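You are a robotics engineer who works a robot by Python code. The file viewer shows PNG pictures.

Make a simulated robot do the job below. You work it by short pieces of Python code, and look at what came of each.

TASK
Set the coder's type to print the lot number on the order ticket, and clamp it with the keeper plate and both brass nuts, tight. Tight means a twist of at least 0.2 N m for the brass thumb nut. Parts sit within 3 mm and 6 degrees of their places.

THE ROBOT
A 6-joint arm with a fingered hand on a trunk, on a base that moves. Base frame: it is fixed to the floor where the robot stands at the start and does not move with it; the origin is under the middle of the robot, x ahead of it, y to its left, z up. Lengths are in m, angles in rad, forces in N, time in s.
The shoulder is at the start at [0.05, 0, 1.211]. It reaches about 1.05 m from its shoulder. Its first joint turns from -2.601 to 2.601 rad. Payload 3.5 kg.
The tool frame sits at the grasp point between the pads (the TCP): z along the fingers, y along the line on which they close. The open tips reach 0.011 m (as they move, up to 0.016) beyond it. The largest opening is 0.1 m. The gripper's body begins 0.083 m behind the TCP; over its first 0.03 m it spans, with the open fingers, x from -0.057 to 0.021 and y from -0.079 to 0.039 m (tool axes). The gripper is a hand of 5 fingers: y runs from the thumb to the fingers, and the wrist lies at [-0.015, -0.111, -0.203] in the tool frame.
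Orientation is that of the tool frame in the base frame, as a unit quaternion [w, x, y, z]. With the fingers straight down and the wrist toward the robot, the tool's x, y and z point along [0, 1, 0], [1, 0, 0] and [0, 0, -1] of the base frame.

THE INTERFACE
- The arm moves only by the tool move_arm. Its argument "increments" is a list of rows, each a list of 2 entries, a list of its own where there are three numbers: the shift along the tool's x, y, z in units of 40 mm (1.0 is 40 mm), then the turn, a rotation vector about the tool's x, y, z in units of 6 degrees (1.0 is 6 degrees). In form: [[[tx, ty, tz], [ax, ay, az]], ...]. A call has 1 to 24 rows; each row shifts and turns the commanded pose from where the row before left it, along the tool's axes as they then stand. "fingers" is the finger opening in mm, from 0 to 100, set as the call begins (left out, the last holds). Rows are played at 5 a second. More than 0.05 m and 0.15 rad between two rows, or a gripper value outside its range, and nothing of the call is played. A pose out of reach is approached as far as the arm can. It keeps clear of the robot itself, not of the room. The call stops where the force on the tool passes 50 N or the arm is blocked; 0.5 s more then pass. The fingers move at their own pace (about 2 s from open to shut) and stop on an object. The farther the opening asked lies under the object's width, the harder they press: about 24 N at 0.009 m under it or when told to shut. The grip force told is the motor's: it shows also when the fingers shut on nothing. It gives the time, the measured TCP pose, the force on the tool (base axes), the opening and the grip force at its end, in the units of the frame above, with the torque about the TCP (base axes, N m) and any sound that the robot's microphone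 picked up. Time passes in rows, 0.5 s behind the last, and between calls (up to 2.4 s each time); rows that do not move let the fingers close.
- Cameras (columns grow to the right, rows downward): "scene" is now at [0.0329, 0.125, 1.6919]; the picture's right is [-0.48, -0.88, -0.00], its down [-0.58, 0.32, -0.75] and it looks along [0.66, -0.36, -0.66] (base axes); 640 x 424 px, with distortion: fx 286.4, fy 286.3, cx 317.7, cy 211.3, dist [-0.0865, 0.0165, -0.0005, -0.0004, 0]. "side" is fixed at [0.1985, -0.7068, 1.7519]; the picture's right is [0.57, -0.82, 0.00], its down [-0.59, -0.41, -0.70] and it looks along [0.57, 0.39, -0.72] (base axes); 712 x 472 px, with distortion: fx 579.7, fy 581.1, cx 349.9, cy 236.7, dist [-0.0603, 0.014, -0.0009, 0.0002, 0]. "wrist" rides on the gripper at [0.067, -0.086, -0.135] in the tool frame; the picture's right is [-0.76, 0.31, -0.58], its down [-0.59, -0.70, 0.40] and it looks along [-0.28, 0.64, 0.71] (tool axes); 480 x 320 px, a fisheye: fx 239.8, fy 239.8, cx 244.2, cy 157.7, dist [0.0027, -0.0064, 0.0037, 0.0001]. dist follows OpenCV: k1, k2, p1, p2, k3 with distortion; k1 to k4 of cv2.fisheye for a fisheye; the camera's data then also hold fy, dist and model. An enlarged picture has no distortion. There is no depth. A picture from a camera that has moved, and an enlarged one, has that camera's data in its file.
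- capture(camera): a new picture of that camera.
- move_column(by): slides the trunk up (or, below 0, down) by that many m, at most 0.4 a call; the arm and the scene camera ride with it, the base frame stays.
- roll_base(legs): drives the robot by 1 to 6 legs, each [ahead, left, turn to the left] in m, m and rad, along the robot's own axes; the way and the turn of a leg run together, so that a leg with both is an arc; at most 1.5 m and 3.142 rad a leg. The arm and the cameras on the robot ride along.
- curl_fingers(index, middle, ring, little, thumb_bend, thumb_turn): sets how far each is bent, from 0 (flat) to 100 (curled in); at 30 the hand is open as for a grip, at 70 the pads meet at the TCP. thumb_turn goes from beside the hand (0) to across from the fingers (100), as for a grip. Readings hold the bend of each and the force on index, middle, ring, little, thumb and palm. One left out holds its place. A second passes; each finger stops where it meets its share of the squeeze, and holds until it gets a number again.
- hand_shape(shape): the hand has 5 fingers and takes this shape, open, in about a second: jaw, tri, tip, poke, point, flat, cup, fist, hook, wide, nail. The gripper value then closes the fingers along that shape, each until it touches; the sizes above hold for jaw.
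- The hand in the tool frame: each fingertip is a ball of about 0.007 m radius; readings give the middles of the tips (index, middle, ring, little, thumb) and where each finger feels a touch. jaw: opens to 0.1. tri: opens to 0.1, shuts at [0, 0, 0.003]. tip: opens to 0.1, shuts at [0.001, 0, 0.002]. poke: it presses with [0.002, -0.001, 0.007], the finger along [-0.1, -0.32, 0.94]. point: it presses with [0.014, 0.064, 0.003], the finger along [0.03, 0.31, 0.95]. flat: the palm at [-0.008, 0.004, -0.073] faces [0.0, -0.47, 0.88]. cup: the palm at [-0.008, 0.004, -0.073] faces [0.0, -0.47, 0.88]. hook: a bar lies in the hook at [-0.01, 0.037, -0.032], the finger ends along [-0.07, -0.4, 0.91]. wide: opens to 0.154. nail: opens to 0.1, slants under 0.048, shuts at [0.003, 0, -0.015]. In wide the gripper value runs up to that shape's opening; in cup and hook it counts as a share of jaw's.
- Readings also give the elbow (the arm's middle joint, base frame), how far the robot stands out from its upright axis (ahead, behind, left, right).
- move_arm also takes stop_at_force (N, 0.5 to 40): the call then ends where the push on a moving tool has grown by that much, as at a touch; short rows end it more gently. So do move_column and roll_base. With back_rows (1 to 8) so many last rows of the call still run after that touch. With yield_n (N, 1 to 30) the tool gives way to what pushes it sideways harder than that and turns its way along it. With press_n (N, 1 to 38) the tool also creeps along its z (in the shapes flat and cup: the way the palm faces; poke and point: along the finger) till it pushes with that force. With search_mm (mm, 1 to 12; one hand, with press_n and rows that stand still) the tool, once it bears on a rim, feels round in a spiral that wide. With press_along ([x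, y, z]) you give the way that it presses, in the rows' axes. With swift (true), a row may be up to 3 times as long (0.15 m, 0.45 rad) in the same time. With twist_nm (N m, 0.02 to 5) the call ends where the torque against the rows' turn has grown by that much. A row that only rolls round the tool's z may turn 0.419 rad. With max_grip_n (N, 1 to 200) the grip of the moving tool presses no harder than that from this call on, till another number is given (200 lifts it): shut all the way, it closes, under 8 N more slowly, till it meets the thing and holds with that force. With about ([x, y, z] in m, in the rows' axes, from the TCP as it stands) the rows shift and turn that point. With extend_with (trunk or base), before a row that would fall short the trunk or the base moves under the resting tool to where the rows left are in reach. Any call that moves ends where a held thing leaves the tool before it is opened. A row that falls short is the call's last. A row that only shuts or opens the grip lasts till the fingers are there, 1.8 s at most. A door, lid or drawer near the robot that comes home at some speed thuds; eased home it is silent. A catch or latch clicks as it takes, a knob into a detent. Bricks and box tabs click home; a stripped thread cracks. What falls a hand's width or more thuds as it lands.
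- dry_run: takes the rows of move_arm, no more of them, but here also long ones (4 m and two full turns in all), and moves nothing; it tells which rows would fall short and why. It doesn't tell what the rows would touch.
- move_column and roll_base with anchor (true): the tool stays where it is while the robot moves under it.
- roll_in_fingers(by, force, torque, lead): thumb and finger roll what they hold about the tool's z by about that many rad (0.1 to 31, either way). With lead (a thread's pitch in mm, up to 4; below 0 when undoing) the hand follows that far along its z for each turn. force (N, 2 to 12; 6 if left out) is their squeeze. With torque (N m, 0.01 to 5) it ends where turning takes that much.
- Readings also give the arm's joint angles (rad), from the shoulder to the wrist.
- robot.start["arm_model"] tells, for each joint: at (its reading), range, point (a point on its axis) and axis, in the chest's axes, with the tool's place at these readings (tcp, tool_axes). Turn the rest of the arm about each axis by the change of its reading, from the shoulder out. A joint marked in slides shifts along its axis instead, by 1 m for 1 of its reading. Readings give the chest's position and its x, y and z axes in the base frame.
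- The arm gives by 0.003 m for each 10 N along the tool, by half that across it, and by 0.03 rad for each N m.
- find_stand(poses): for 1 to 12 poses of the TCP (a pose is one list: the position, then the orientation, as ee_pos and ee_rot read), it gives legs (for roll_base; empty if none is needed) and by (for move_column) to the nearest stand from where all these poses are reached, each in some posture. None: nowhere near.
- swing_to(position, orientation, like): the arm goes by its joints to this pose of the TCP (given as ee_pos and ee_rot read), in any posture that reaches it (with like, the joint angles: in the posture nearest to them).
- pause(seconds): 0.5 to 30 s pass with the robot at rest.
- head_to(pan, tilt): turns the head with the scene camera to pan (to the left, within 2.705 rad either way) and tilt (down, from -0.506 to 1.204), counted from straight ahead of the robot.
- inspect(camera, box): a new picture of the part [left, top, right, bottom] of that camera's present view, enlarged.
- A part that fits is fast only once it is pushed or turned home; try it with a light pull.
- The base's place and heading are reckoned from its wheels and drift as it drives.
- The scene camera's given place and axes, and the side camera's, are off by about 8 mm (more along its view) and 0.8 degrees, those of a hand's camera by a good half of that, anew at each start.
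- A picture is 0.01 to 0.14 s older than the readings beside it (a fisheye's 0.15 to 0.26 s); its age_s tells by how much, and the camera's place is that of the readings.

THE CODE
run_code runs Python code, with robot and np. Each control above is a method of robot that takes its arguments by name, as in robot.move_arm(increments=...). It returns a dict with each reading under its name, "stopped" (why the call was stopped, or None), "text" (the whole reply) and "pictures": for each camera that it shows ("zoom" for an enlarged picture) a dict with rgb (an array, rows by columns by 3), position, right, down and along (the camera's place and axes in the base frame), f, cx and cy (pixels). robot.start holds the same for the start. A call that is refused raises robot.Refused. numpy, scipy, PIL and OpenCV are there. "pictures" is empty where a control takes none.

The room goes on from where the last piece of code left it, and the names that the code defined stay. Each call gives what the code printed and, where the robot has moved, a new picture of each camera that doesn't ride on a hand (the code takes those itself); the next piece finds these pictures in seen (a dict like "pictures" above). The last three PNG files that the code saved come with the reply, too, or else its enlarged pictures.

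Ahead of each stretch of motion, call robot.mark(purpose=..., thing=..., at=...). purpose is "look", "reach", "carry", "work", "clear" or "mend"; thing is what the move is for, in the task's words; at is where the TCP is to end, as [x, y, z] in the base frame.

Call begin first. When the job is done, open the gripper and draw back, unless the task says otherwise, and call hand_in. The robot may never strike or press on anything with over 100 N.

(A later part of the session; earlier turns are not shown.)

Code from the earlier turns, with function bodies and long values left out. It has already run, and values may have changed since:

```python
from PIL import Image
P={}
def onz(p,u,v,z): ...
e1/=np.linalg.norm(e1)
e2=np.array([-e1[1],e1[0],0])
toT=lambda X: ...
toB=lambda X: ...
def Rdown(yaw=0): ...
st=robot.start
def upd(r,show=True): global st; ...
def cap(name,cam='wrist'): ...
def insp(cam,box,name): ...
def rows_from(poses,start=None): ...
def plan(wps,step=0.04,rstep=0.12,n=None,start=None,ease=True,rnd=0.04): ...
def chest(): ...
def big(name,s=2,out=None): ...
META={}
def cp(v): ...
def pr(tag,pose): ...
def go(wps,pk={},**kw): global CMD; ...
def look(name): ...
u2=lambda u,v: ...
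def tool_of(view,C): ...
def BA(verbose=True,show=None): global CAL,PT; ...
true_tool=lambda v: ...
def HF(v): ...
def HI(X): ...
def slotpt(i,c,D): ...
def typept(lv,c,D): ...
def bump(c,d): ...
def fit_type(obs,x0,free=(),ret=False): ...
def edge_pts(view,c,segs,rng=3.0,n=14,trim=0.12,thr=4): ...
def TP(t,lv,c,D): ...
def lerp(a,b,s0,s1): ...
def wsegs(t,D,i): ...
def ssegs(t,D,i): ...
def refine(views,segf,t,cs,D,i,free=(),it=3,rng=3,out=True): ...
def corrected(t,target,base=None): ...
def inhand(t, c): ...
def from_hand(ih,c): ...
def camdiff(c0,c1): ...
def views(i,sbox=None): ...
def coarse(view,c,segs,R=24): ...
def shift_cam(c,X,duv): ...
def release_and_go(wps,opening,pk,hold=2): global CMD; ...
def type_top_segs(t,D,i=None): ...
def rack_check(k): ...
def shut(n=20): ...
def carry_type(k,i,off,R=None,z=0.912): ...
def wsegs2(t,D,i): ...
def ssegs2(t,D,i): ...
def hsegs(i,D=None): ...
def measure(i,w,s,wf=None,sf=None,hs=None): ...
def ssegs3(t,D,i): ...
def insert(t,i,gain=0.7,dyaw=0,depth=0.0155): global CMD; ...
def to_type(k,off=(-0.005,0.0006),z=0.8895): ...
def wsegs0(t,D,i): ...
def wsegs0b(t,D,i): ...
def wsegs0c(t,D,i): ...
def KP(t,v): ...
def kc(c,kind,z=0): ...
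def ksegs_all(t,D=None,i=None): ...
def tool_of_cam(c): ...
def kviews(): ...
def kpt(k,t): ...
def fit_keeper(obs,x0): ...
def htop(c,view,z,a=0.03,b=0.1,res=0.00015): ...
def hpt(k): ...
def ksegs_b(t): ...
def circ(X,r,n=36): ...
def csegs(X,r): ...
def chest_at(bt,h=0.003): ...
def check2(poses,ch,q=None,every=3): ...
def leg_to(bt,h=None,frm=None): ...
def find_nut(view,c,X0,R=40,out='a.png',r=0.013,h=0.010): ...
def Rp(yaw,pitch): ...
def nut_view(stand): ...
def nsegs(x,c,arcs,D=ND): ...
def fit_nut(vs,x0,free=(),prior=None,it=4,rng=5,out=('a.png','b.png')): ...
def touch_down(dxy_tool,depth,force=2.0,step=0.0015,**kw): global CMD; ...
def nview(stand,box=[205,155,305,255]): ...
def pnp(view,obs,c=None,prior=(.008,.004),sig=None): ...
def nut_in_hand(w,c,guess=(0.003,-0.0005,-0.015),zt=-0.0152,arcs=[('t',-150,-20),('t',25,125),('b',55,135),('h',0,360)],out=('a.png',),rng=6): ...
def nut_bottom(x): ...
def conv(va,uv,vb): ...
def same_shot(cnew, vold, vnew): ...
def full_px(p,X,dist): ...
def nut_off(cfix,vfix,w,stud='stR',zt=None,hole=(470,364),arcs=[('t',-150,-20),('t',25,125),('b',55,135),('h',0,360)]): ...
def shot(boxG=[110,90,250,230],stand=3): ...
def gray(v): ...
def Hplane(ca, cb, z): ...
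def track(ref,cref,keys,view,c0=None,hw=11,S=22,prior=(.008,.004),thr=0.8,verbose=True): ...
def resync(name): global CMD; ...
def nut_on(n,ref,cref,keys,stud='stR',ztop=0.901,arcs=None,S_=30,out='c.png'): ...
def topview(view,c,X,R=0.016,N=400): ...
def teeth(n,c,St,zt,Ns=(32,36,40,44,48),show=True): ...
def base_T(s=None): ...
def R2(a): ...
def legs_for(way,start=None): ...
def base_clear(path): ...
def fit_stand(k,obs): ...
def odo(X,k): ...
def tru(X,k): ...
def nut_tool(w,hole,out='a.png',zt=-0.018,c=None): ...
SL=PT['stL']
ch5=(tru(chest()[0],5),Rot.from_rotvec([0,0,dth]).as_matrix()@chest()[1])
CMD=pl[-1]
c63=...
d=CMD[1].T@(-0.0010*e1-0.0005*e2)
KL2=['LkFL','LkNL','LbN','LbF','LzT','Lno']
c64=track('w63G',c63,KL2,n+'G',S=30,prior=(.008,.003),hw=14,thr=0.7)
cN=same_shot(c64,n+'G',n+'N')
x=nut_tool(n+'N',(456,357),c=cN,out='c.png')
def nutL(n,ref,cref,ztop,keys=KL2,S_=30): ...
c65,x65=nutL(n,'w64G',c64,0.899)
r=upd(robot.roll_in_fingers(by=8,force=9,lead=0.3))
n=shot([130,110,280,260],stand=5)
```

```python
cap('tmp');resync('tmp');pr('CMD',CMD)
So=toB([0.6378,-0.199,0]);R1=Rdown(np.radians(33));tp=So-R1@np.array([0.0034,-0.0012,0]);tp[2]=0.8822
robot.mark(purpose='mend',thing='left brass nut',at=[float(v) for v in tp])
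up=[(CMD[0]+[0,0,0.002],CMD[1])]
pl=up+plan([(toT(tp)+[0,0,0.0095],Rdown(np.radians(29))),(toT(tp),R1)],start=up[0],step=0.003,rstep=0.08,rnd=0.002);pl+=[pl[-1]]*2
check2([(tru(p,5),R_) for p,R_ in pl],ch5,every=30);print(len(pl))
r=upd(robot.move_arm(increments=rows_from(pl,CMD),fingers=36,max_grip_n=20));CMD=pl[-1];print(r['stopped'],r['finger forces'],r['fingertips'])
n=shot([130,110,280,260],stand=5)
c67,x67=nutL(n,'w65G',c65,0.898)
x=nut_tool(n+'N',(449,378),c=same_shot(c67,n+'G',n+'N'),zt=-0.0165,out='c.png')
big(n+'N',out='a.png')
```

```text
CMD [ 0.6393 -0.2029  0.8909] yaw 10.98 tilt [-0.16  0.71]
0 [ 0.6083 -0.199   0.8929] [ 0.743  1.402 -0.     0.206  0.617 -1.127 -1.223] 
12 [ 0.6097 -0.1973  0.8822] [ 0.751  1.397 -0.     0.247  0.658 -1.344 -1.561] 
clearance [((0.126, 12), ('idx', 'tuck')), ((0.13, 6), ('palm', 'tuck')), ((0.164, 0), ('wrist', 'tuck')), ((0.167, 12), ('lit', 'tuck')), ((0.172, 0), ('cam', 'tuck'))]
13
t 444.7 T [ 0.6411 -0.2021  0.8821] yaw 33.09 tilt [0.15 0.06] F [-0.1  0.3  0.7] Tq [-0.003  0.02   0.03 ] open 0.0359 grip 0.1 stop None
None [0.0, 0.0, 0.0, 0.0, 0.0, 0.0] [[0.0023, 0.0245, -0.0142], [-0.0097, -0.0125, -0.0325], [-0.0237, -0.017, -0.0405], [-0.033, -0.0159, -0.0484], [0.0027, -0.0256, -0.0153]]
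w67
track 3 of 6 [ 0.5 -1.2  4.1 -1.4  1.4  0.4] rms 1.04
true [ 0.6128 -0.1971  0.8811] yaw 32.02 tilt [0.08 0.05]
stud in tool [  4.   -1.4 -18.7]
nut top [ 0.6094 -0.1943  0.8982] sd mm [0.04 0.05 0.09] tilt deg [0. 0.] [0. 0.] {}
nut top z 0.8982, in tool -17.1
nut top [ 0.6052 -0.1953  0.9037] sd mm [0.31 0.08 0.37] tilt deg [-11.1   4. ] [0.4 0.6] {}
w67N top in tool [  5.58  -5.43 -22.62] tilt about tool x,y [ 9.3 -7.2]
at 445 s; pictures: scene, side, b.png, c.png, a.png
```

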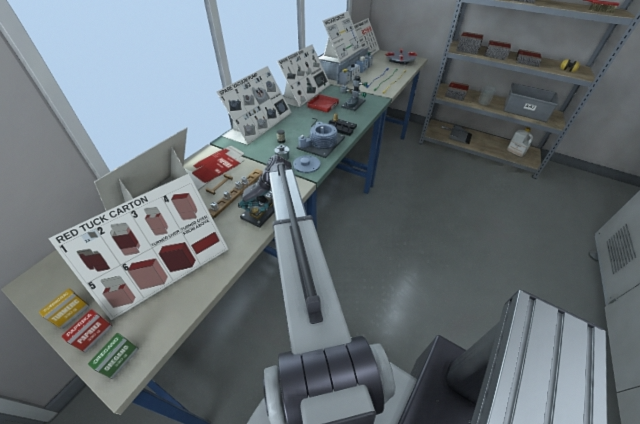

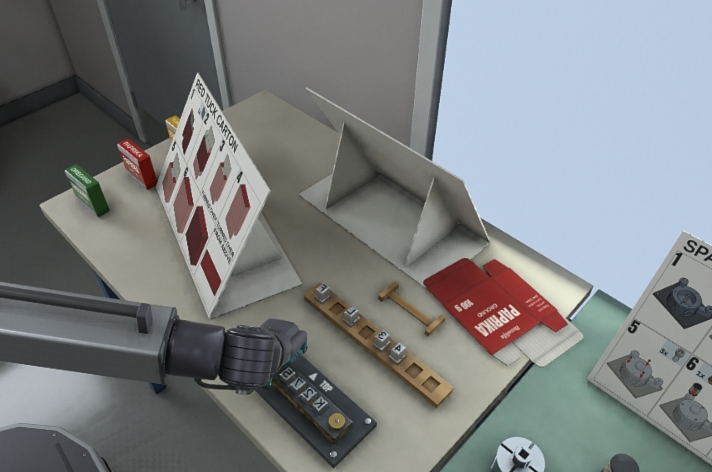

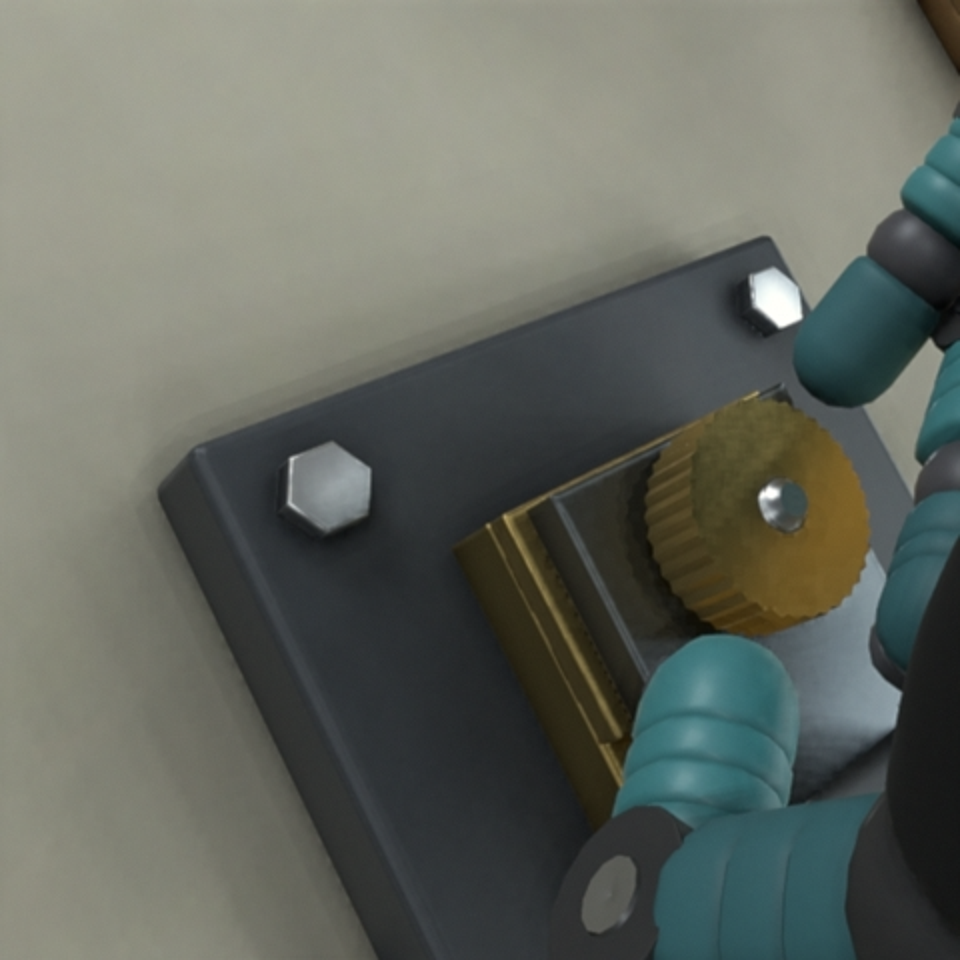

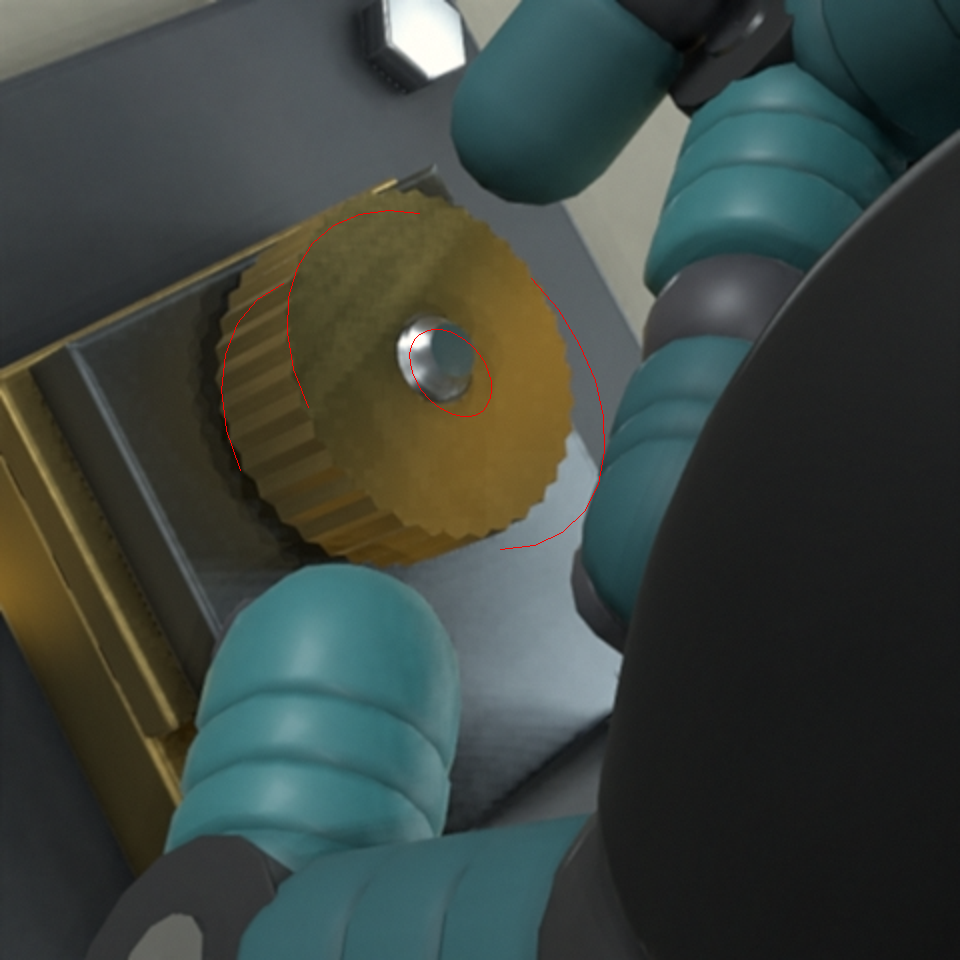

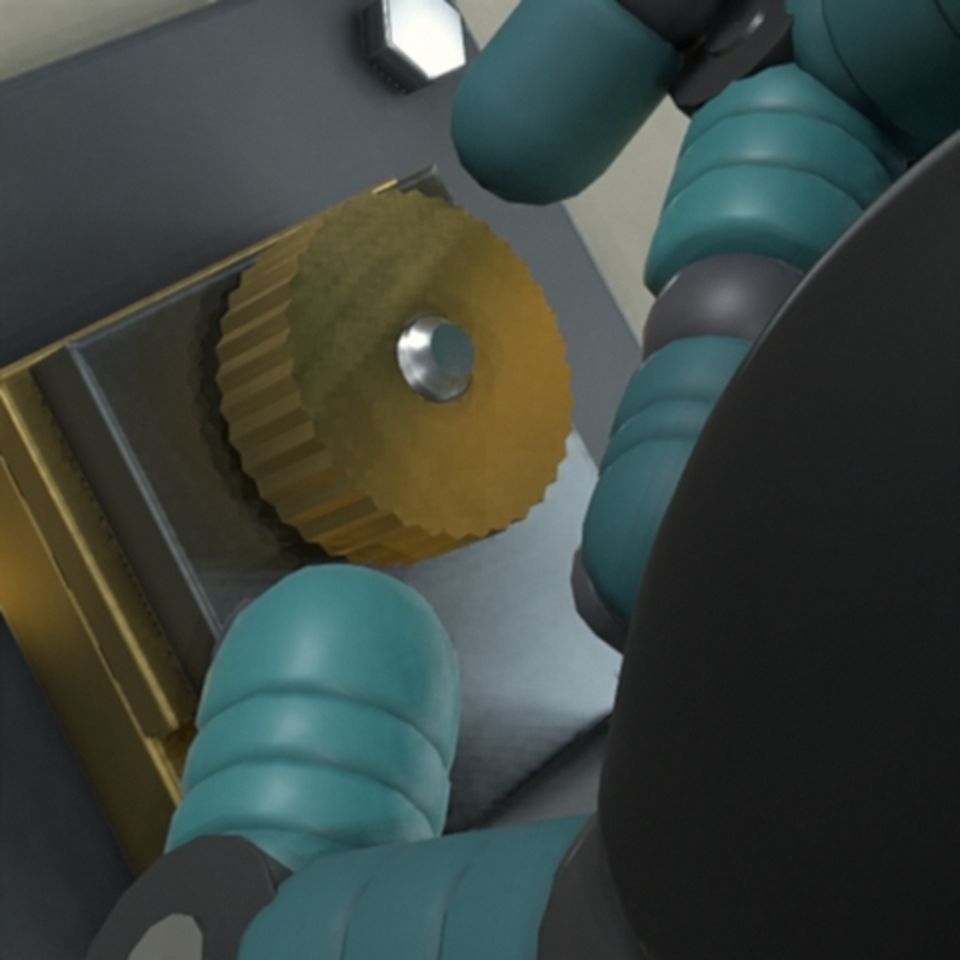

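```python
def nut_tool2(w,hole,zt=-0.0165,out='c.png'):
    c=cp(w);p,R=tool_of_cam(c);yw=np.degrees(np.arctan2(R[:,1]@e2,R[:,1]@e1));X=onz(c,*u2(*hole),p[2]-zt)
    x,D=fit_nut([(w,c,[('t',-150+yw,-35+yw),('t',25+yw,135+yw),('b',55+yw,135+yw)])],np.r_[X,0,0],prior=np.array([.01,.01,.01,.002,.002]),rng=4,out=(out,))
    q=R.T@(x[:3]-p);print(w,'top in tool',(q*1000).round(2));return q
for w,h in(('w53N',(447,379)),('w54N',(444,362)),('w55N',(443,356)),('w56N',(443,360)),('w65N',(450,373)),('w67N',(436,359))): q=nut_tool2(w,h)
```

```text
nut top [ 0.6094 -0.349   0.8979] sd mm [0.2  0.12 0.27] tilt deg [0.1 0. ] [0.1 0.1] {}
w53N top in tool [  2.4   -1.5  -16.43]
nut top [ 0.6108 -0.3496  0.8989] sd mm [0.21 0.12 0.28] tilt deg [0.1 0. ] [0.1 0.1] {}
w54N top in tool [  2.79  -0.07 -15.76]
nut top [ 0.6117 -0.3485  0.8988] sd mm [0.12 0.23 0.29] tilt deg [ 0.2 -0. ] [0.2 0.1] {}
w55N top in tool [  3.36  -0.39 -16.38]
nut top [ 0.6113 -0.3493  0.8992] sd mm [0.08 0.23 0.28] tilt deg [ 0.1 -0. ] [0.1 0.1] {}
w56N top in tool [  3.09  -0.19 -15.92]
nut top [ 0.6063 -0.1952  0.9001] sd mm [0.23 0.11 0.28] tilt deg [0.1 0. ] [0.1 0.1] {}
w65N top in tool [  3.15  -2.11 -17.91]
nut top [ 0.6066 -0.1952  0.8995] sd mm [0.25 0.07 0.29] tilt deg [0.1 0.1] [0.2 0.1] {}
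w67N top in tool [  3.82  -0.59 -16.3 ]
at 445 s; pictures: c.png
```

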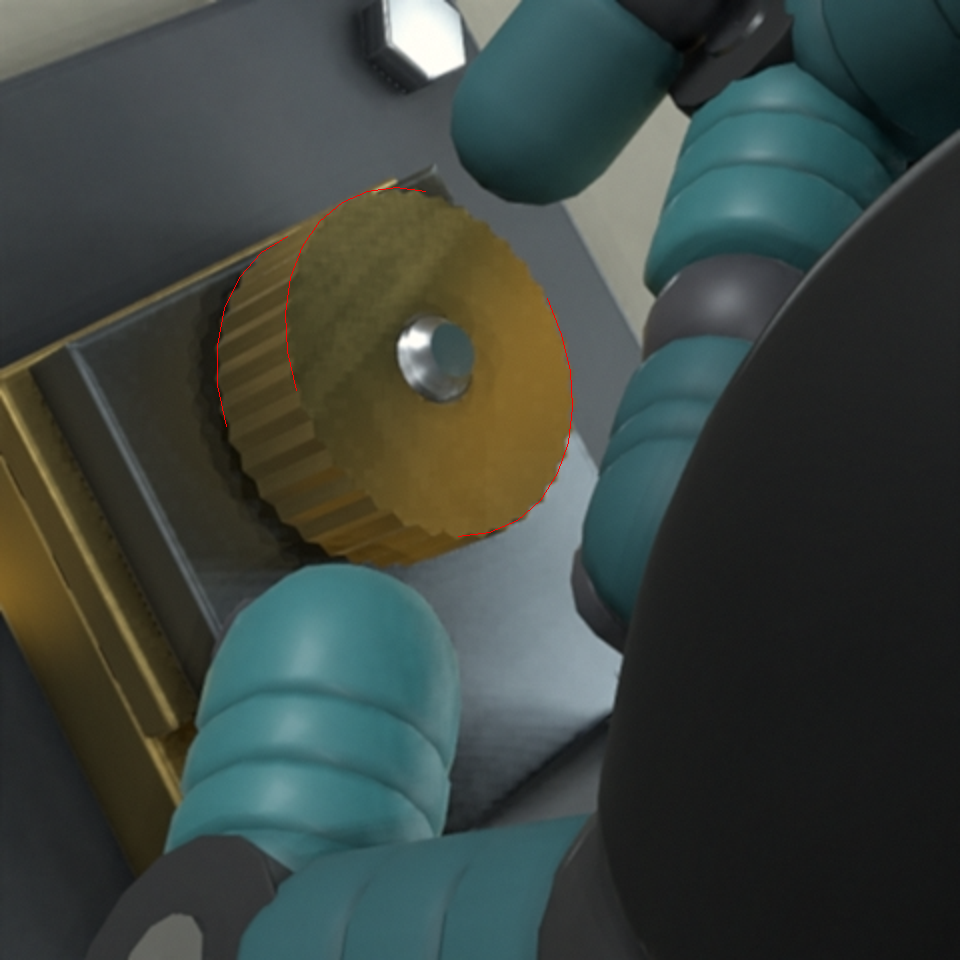

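```python
robot.mark(purpose='work',thing='left brass nut',at=[float(v) for v in tp])
r=upd(robot.move_arm(increments=[[[0,0,0.0005/0.04],[0,0,0]]]+[[[0,0,0],[0,0,0]]]*4,fingers=0,max_grip_n=20));print(r['finger forces'],r.get('touch'),r.get('mean force'))
t0=r['wrist_torque'][2];n=shot([130,110,280,260],stand=5);q0=nut_tool2(n+'N',(438,358))
if min(r['finger forces'][0],r['finger forces'][4])>12:
    rows=[[[0,0,0],[0,0,a]] for a in [0.25,0.4]+[0.5]*20+[0.3]]
    r=upd(robot.move_arm(increments=rows,about=[0.0036,-0.0005,-0.013],twist_nm=float(np.clip(0.32-t0,0.25,0.38))));print(r['text'])
    n=shot([130,110,280,260],stand=5);q1=nut_tool2(n+'N',(440,358));big(n+'N',out='a.png')
```

```text
t 447.1 T [ 0.6396 -0.2012  0.8812] yaw 33.09 tilt [-0.1   0.05] F [-3.5 -0.2  2.2] Tq [-0.091  0.116  0.04 ] open 0.0183 grip 20.3 stop None
[17.8, 0.0, 0.0, 0.0, 19.8, 0.0] [[0.0063, 0.0124, -0.0139], None, None, None, [0.0036, -0.013, -0.0085]] [-2.58, 1.19, 2.01]
w68
nut top [ 0.6048 -0.1959  0.9008] sd mm [0.32 0.09 0.33] tilt deg [ 0. -0.] [0.1 0.1] {}
w68N top in tool [  3.97  -2.38 -18.49]
t 453.6 T [ 0.6376 -0.2011  0.8823] yaw -31.91 tilt [0. 0.] F [-4.   2.   0.6] Tq [0.008 0.072 0.3  ] open 0.0184 grip 20.0 stop None
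time_s: 453.6
ee_pos: [0.5947, -0.3054, 0.8823]
ee_rot: [0.0, 0.912, 0.41, 0.0]
ft_force: [-3.6, 2.6, 0.6]
wrist_torque: [0.02, 0.07, 0.3]
opening: 0.0184
gripper_force: 20.0
shape: nail
bend: [73.0, 100.0, 100.0, 100.0, 47.0, 100.0]
finger forces: [20.6, 0.1, 0.0, 0.0, 23.4, 0.0]
fingertips: [[0.0041, 0.016, -0.0139], [-0.0081, -0.0159, -0.0494], [-0.0228, -0.0197, -0.0551], [-0.0326, -0.0169, -0.0616], [0.0027, -0.0193, -0.0151]]
touch: [[0.0036, 0.0131, -0.0142], -, -, -, [0.0036, -0.0133, -0.0085]]
joint angles: [0.641, 1.368, 0.0, 0.15, 0.147, -0.735, -0.241]
elbow: [0.4371, -0.1667, 1.1049]
joints allow a turn about the tool's z of: [2.443, -2.094]
trunk travel left (down, up): [-0.706, 0.004]
robot x, y, heading: [0.0664, 0.2503, -0.249]
stands out: [0.707, 0.322, 0.32, 0.472]
chest position: [0.0654, 0.2497, 1.2112]
chest axes: [[0.9689, -0.2474, 0.0009], [0.2474, 0.9689, 0.0002], [-0.0009, 0.0, 1.0]]
head pan, tilt: [-0.951, 0.798]
w69
nut top [ 0.6073 -0.1948  0.8979] sd mm [0.07 0.24 0.27] tilt deg [ 0.1 -0. ] [0.1 0.1] {}
w69N top in tool [  2.87  -0.55 -16.57]
at 454 s; pictures: scene, side, b.png, c.png, a.png
```

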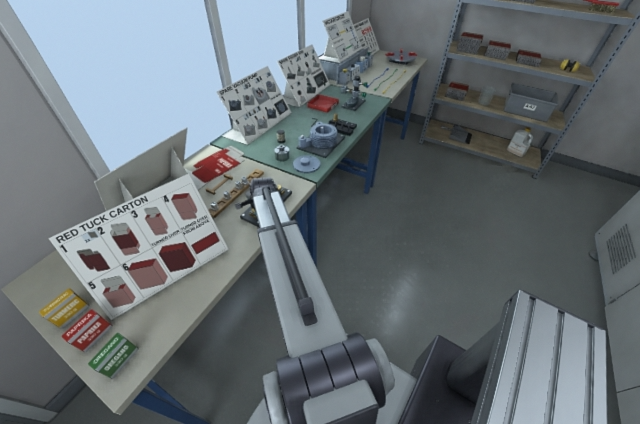

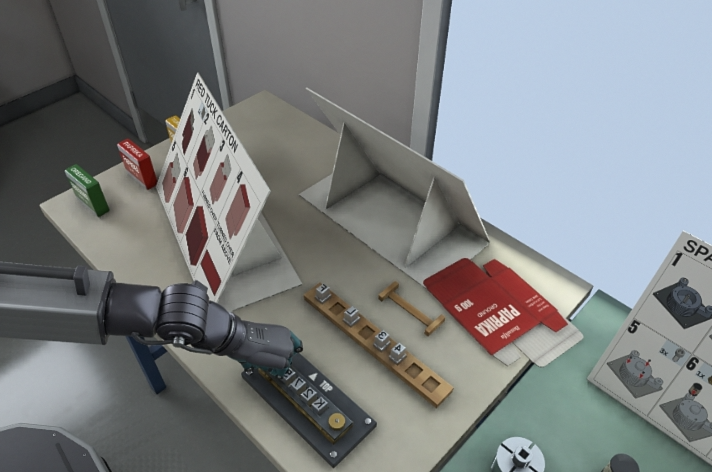

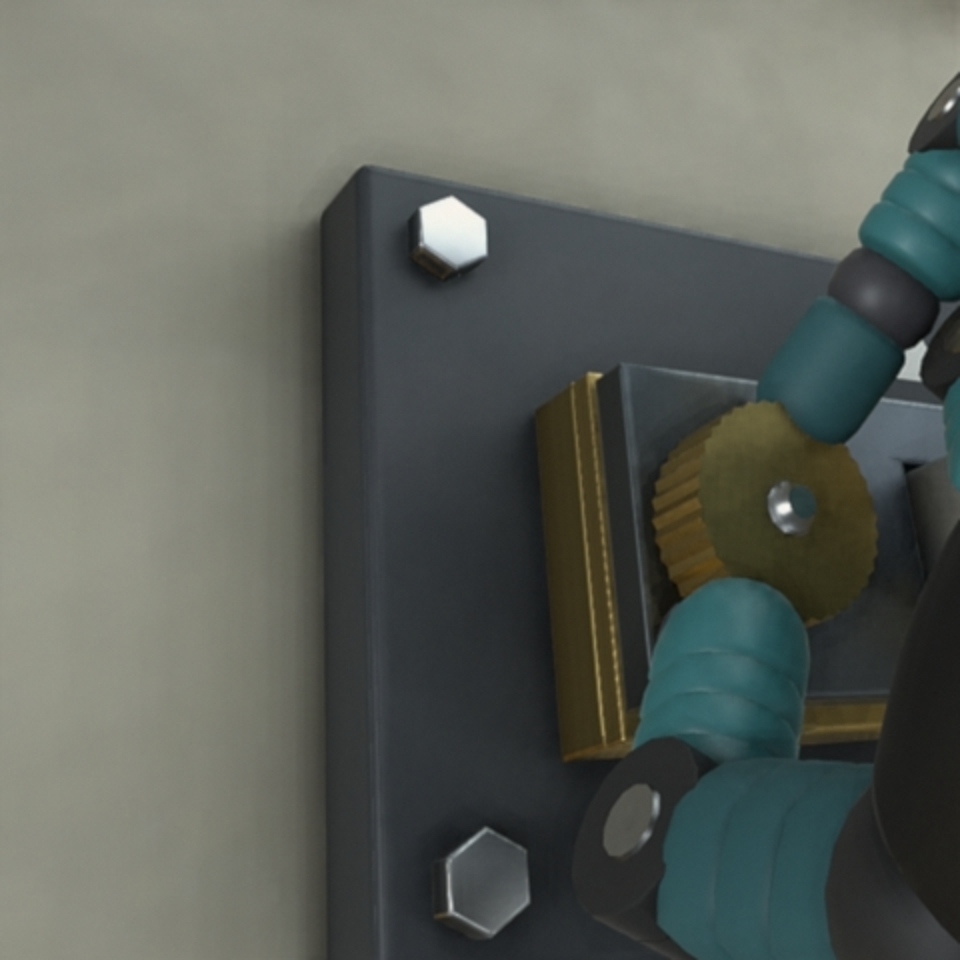

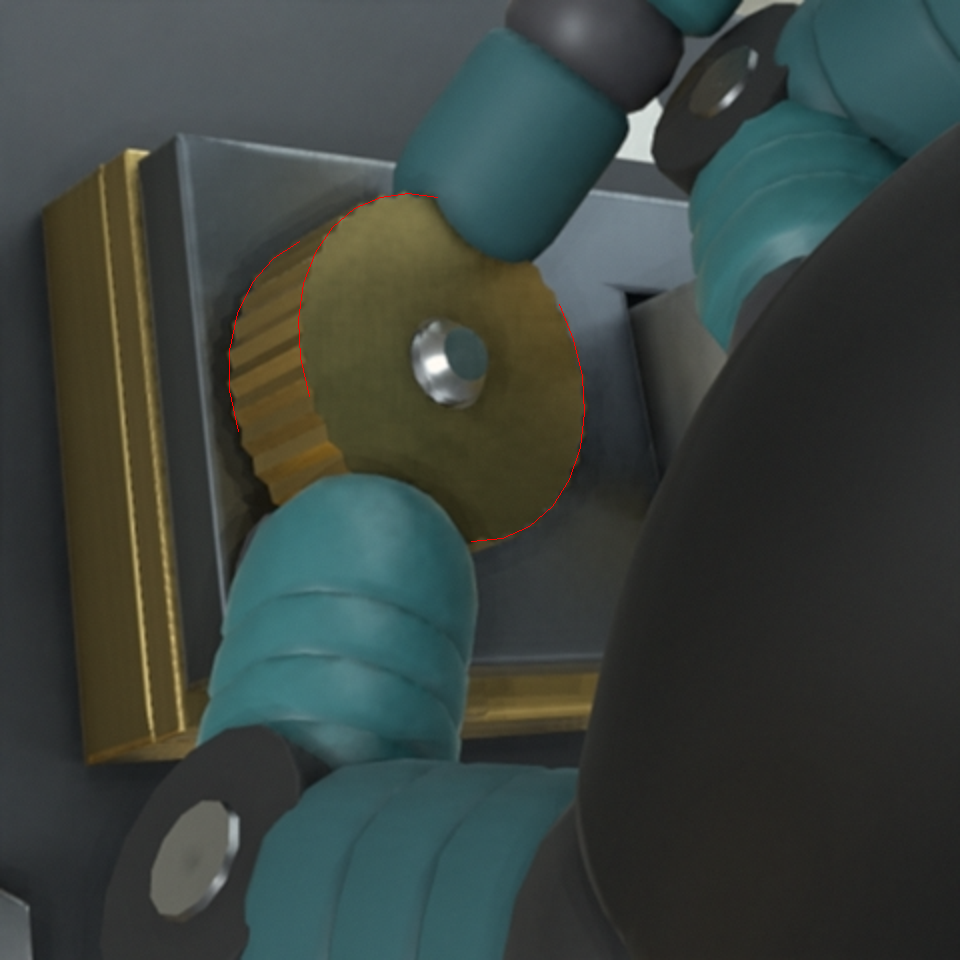

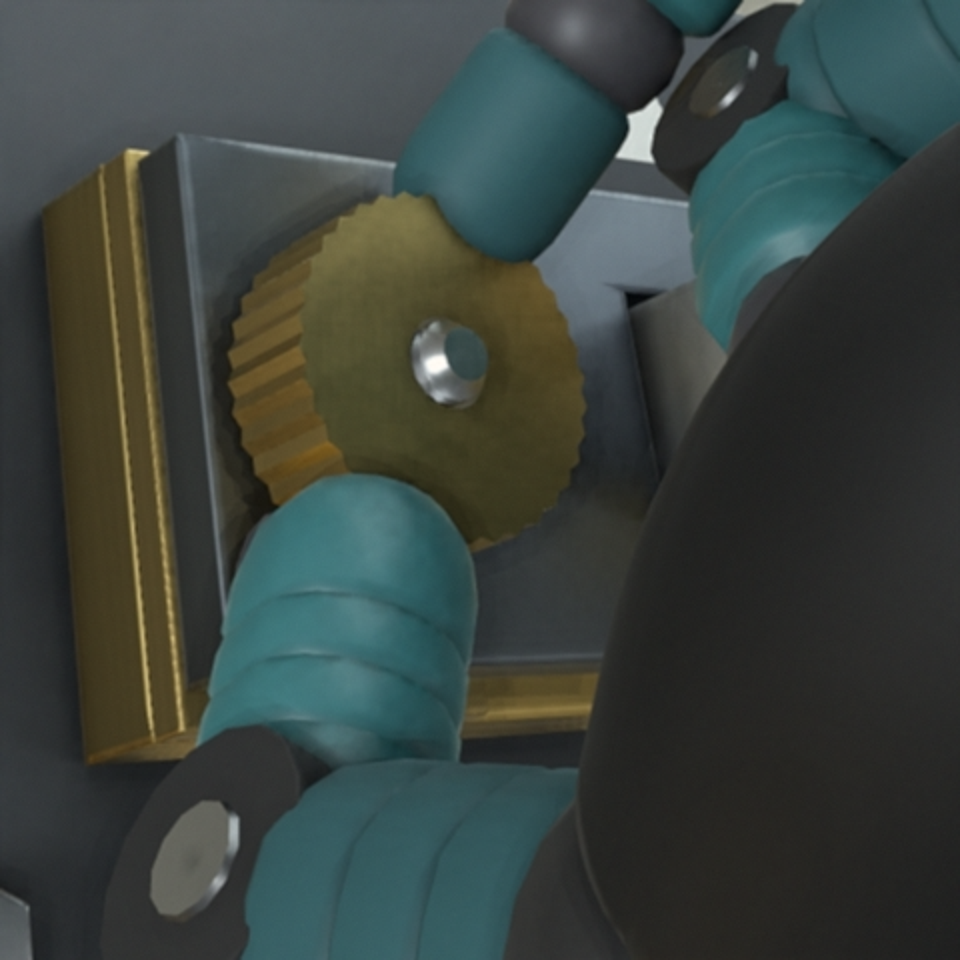

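```python
for i in range(2): r=upd(robot.pause(seconds=0.5))
print(r['finger forces'],r.get('touch'),r['mean force'])
for n_,h in(('w67',(436,359)),('w68',(438,358)),('w69',(448,363))):
    c=cp(n_+'N');p,R=tool_of_cam(c);q=nut_tool2(n_+'N',h);X=p+R@q;teeth(n_,cp(n_+'G'),X,X[2],Ns=(36,))
insp('side',[240,325,380,465],'s69')
```

```text
t 454.1 T [ 0.6375 -0.201   0.8823] yaw -32.02 tilt [ 0.16 -0.03] F [-2.6  1.6  0.6] Tq [-0.043  0.074  0.3  ] open 0.0184 grip 20.2 stop None
t 454.6 T [ 0.6376 -0.2011  0.8823] yaw -32.02 tilt [ 0.16 -0.03] F [-2.3  1.7 -0.3] Tq [0.008 0.072 0.29 ] open 0.0184 grip 20.3 stop None
[20.2, 0.0, 0.0, 0.0, 22.0, 0.0] [[0.0024, 0.0129, -0.0136], None, None, None, [0.0028, -0.013, -0.0099]] [-2.41, 1.35, -0.07]
nut top [ 0.6066 -0.1952  0.8995] sd mm [0.25 0.07 0.29] tilt deg [0.1 0.1] [0.2 0.1] {}
w67N top in tool [  3.82  -0.59 -16.3 ]
nut top [ 0.6066 -0.1952  0.8995] sd mm [0.07 0.04 0.03] tilt deg [0. 0.] [0. 0.] {}
w67 yaw 32.1 {36: (np.float64(70.5), np.float64(1.03))}
nut top [ 0.6048 -0.1959  0.9008] sd mm [0.32 0.09 0.33] tilt deg [ 0. -0.] [0.1 0.1] {}
w68N top in tool [  3.97  -2.38 -18.49]
nut top [ 0.6053 -0.196   0.9008] sd mm [0.08 0.04 0.04] tilt deg [0. 0.] [0. 0.] {}
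w68 yaw 32.1 {36: (np.float64(49.3), np.float64(-2.51))}
nut top [ 0.6073 -0.1948  0.8979] sd mm [0.07 0.24 0.27] tilt deg [ 0.1 -0. ] [0.1 0.1] {}
w69N top in tool [  2.87  -0.55 -16.57]
nut top [ 0.6073 -0.1948  0.8979] sd mm [0.05 0.06 0.03] tilt deg [ 0. -0.] [0. 0.] {}
w69 yaw -32.9 {36: (np.float64(28.3), np.float64(-3.75))}
at 455 s; pictures: scene, side, c.png, s69.png
```

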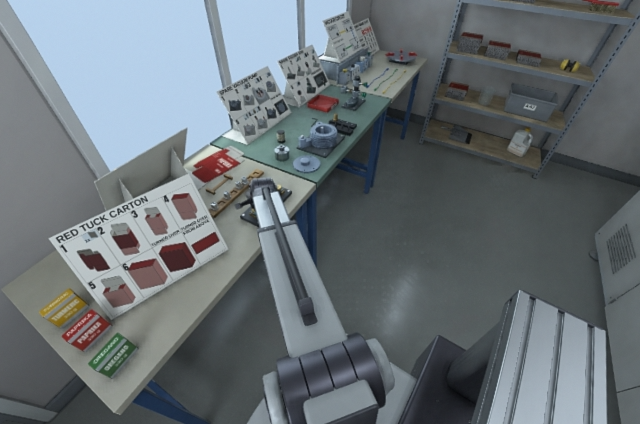

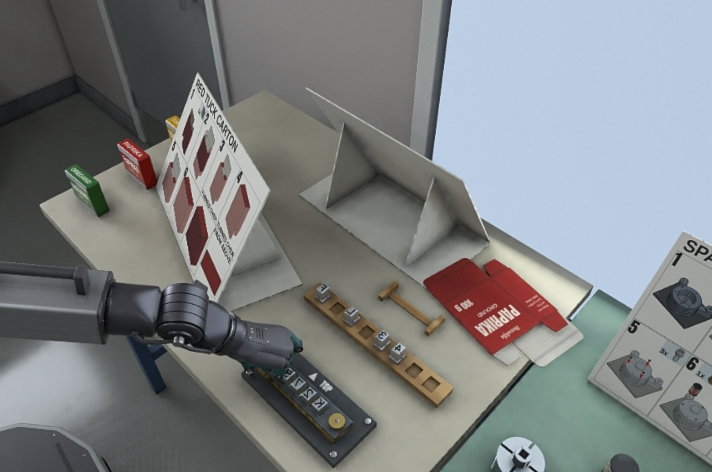

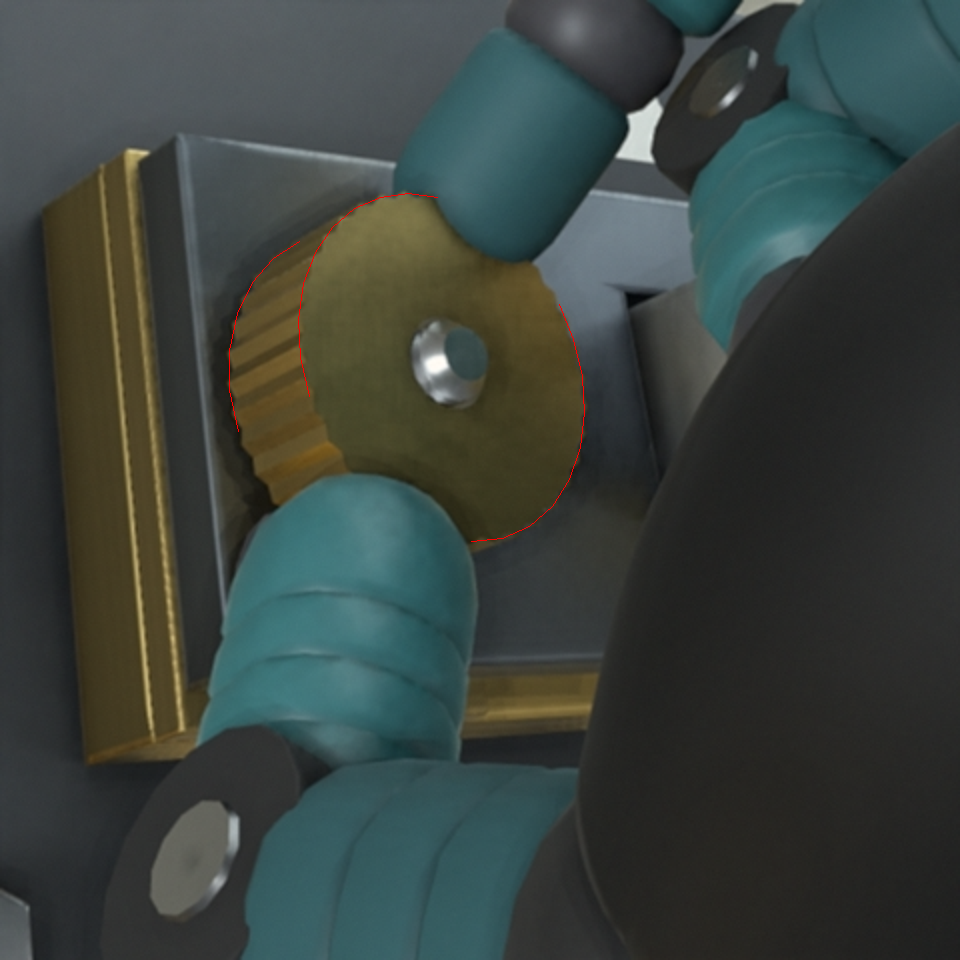

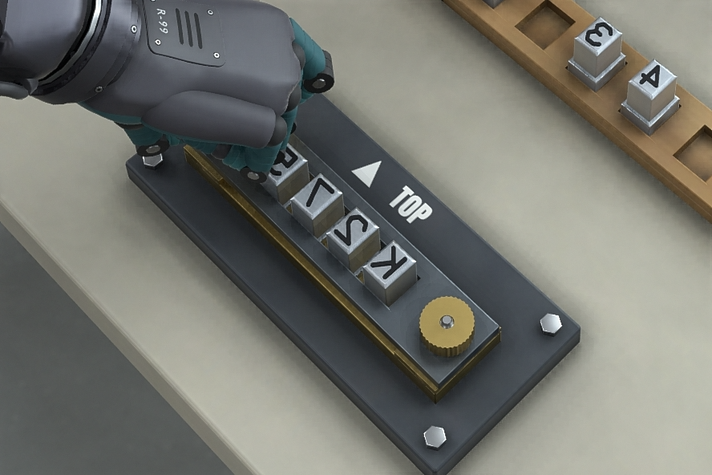

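```python
cap('tmp');resync('tmp');p0=toT(CMD[0]);end=p0+[-0.07,0.02,0.17]
robot.mark(purpose='clear',thing='left brass nut',at=[float(v) for v in toB(end)])
pl=[CMD]*2+plan([(p0+[0,0,0.06],CMD[1]),(end,CMD[1])],start=CMD,step=0.03,rnd=0.03);pl+=[pl[-1]]
check2([(tru(p,5),R_) for p,R_ in pl],ch5,every=30)
r=upd(robot.move_arm(increments=rows_from(pl,CMD),fingers=40));CMD=pl[-1];print(r['text'])
insp('side',[235,330,385,470],'s70');big('s70',out='a.png')
insp('wrist',[110,60,270,220],'w70');big('w70',out='b.png')
```

```text
0 [ 0.6062 -0.1974  0.8814] [ 0.647  1.367 -0.     0.149  0.168 -0.735 -0.277] 
11 [ 0.5366 -0.1762  1.0514] [ 0.705  1.649 -0.     0.073  0.172 -1.022 -0.289] 
clearance [((0.094, 1), ('cam', 'tuck')), ((0.127, 1), ('wrist', 'tuck')), ((0.133, 1), ('palm', 'tuck')), ((0.142, 0), ('thumb', 'tuck')), ((0.15, 4), ('idx', 'tuck'))]
t 458.4 T [ 0.5669 -0.1793  1.0513] yaw -32.43 tilt [ 0.22 -0.13] F [ 0.1 -0.1  1. ] Tq [ 0.    0.   -0.03] open 0.0403 grip 0.0 stop None
time_s: 458.4
ee_pos: [0.5287, -0.272, 1.0513]
ee_rot: [0.002, 0.914, 0.406, 0.001]
ft_force: [0.1, -0.1, 1.0]
wrist_torque: [0.0, 0.0, -0.03]
opening: 0.0403
gripper_force: 0.0
shape: nail
bend: [64.0, 91.0, 94.0, 96.0, 44.0, 100.0]
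finger forces: [0.0, 0.1, 0.0, 0.0, 0.0, 0.0]
fingertips: [[0.0014, 0.0273, -0.014], [-0.0082, -0.0119, -0.0328], [-0.0233, -0.0159, -0.0416], [-0.0338, -0.0161, -0.049], [0.0024, -0.0268, -0.0143]]
joint angles: [0.693, 1.649, 0.0, 0.072, 0.147, -1.016, -0.246]
elbow: [0.3783, -0.127, 1.2476]
joints allow a turn about the tool's z of: [2.269, -1.047]
trunk travel left (down, up): [-0.706, 0.004]
robot x, y, heading: [0.0664, 0.2503, -0.249]
stands out: [0.641, 0.322, 0.32, 0.456]
chest position: [0.0654, 0.2497, 1.2112]
chest axes: [[0.9689, -0.2474, 0.0009], [0.2474, 0.9689, 0.0002], [-0.0009, 0.0001, 1.0]]
head pan, tilt: [-0.951, 0.798]
at 458 s; pictures: scene, side, a.png, w70.png, b.png
```

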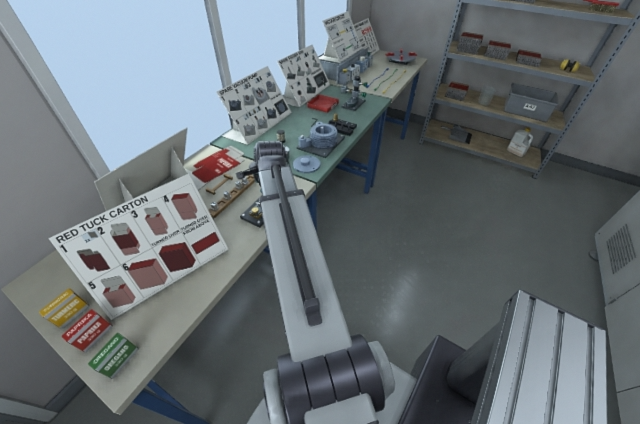

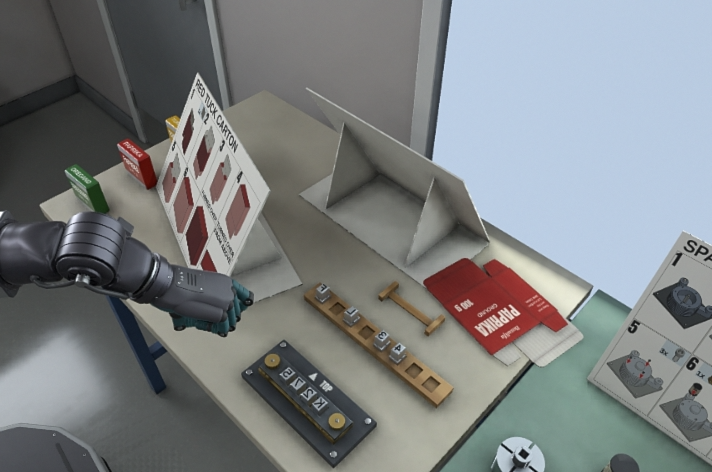

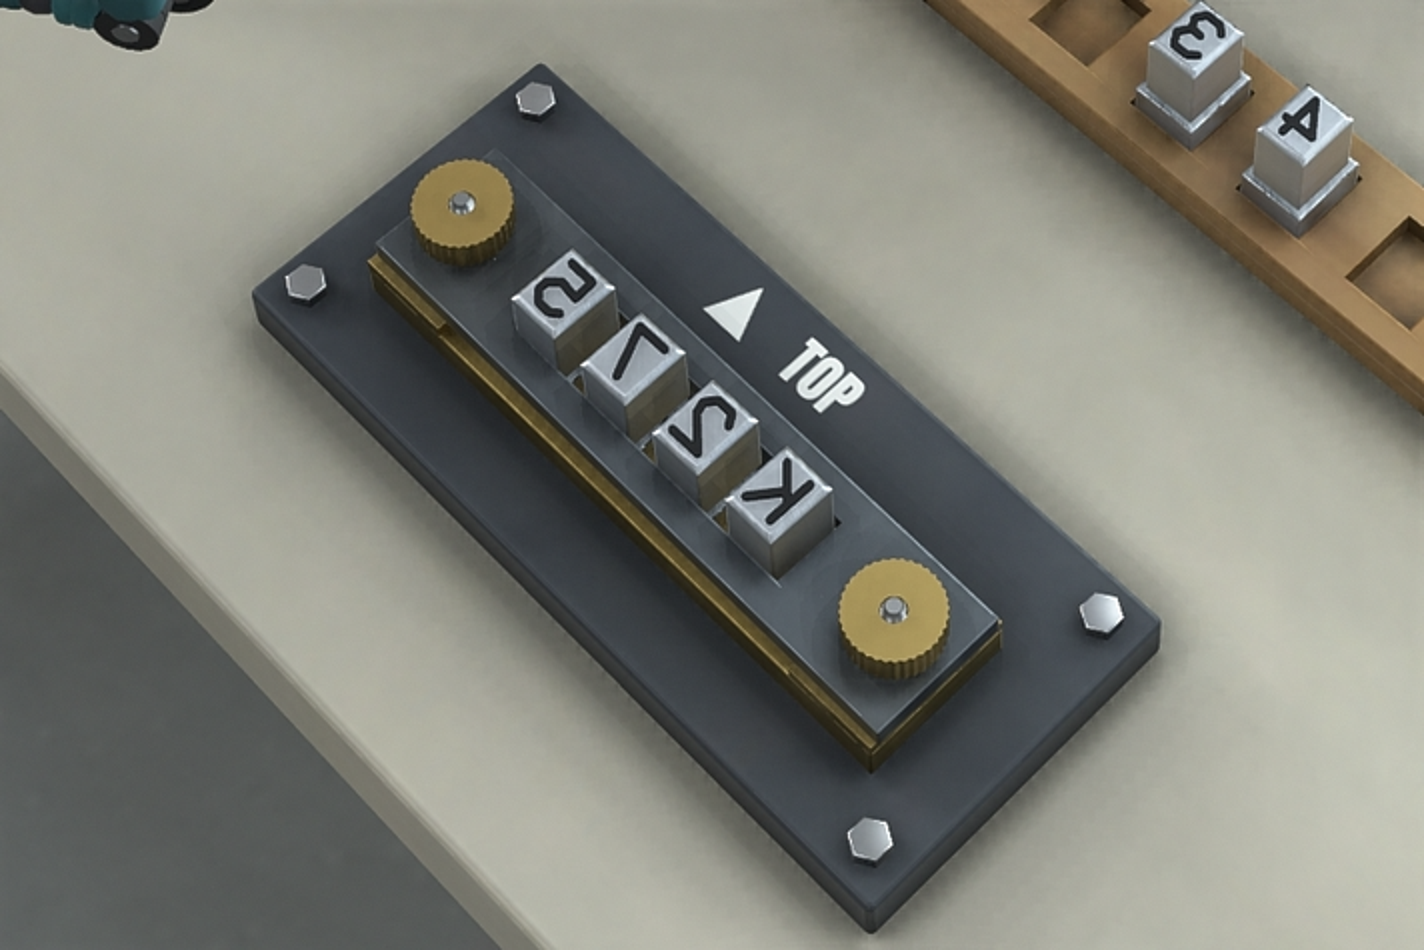

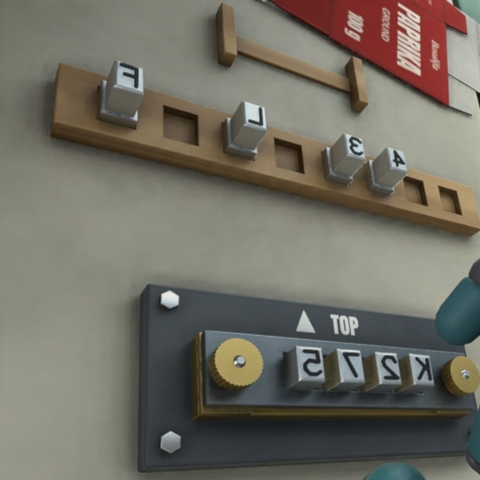

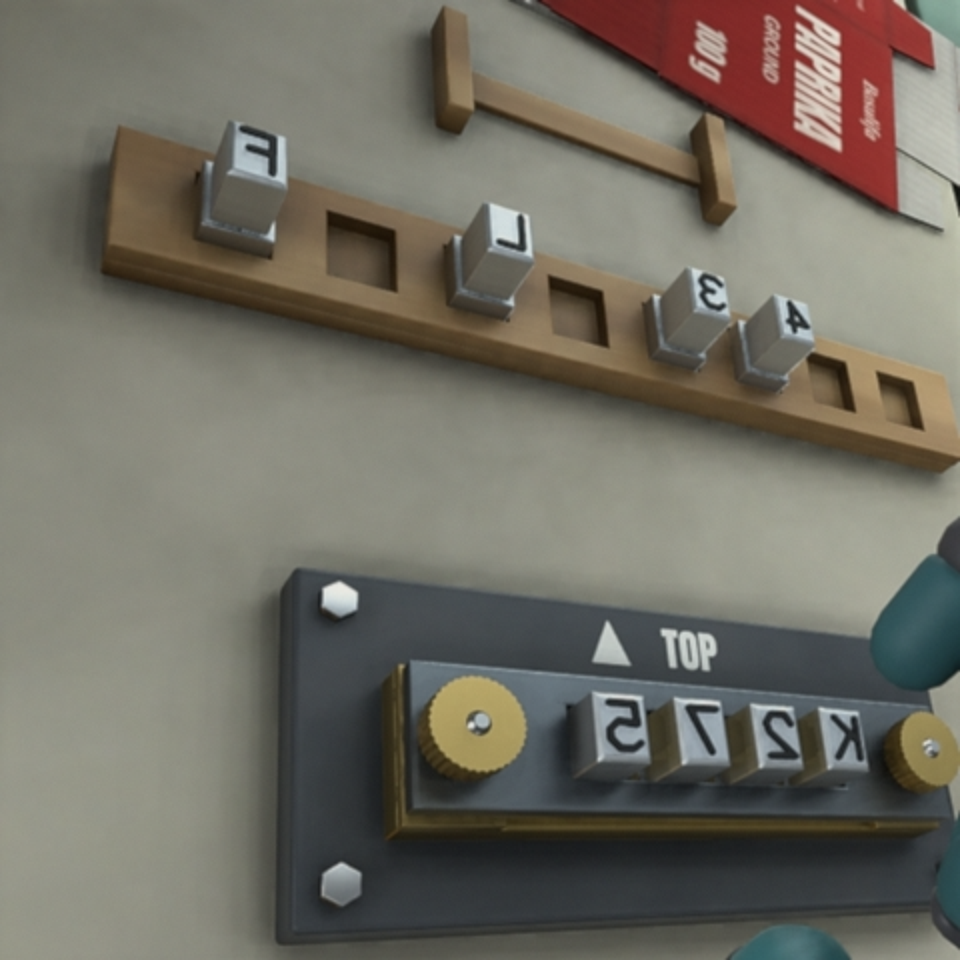

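```python
im=Image.fromarray(np.asarray(P['w70']['rgb']).astype(np.uint8)).crop((130,275,480,475)).transpose(Image.FLIP_LEFT_RIGHT).resize((1050,600),Image.BICUBIC);im.save('a.png')
META['s70']=('side',5,'s70')
for v,St in(('s58','stR'),('s70','stR'),('s70','stL')):
    x,D=fit_nut([(v,cp(v),[('t',-40,140),('b',170,300)])],np.r_[PT[St][:2],PT[St][2]-0.0028,0,0],prior=np.array([.00003,.00003,.01,.0005,.0005]),rng=3,out=())
    print(v,St,'stud stands out by mm %.2f'%((PT[St][2]-x[2])*1000))
```

```text
nut top [ 0.6079 -0.3509  0.8974] sd mm [0.03 0.03 0.26] tilt deg [0. 0.] [0. 0.] {}
s58 stR stud stands out by mm 2.03
nut top [ 0.6079 -0.3509  0.8977] sd mm [0.03 0.04 0.24] tilt deg [0. 0.] [0. 0.] {}
s70 stR stud stands out by mm 1.71
nut top [ 0.6094 -0.1945  0.8984] sd mm [0.04 0.04 0.21] tilt deg [0. 0.] [0. 0.] {}
s70 stL stud stands out by mm 1.39
at 458 s; pictures: a.png
```

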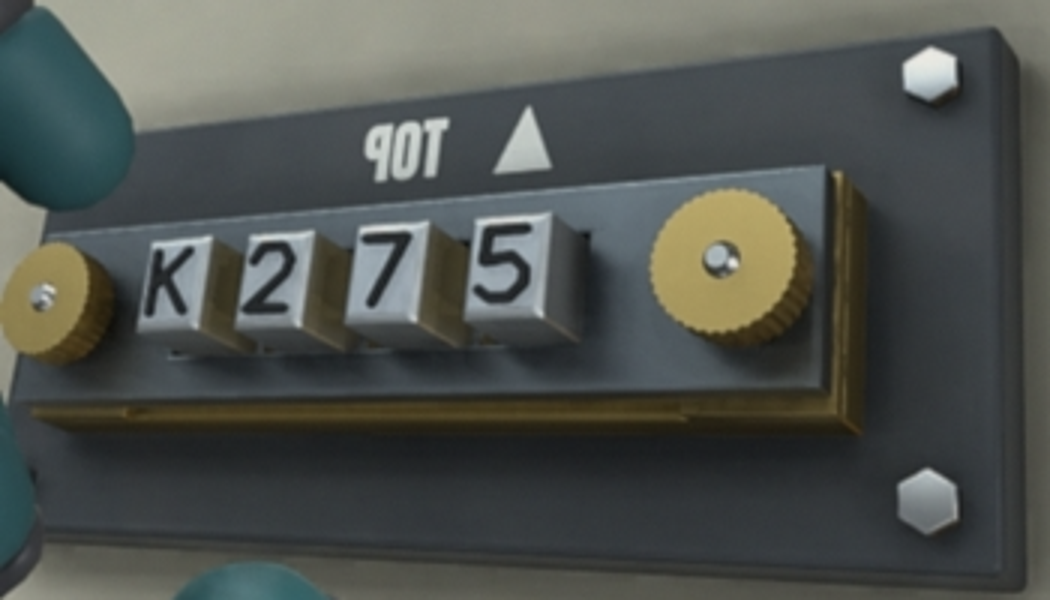

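Request:
hand_in()

```text
Handed in.
```

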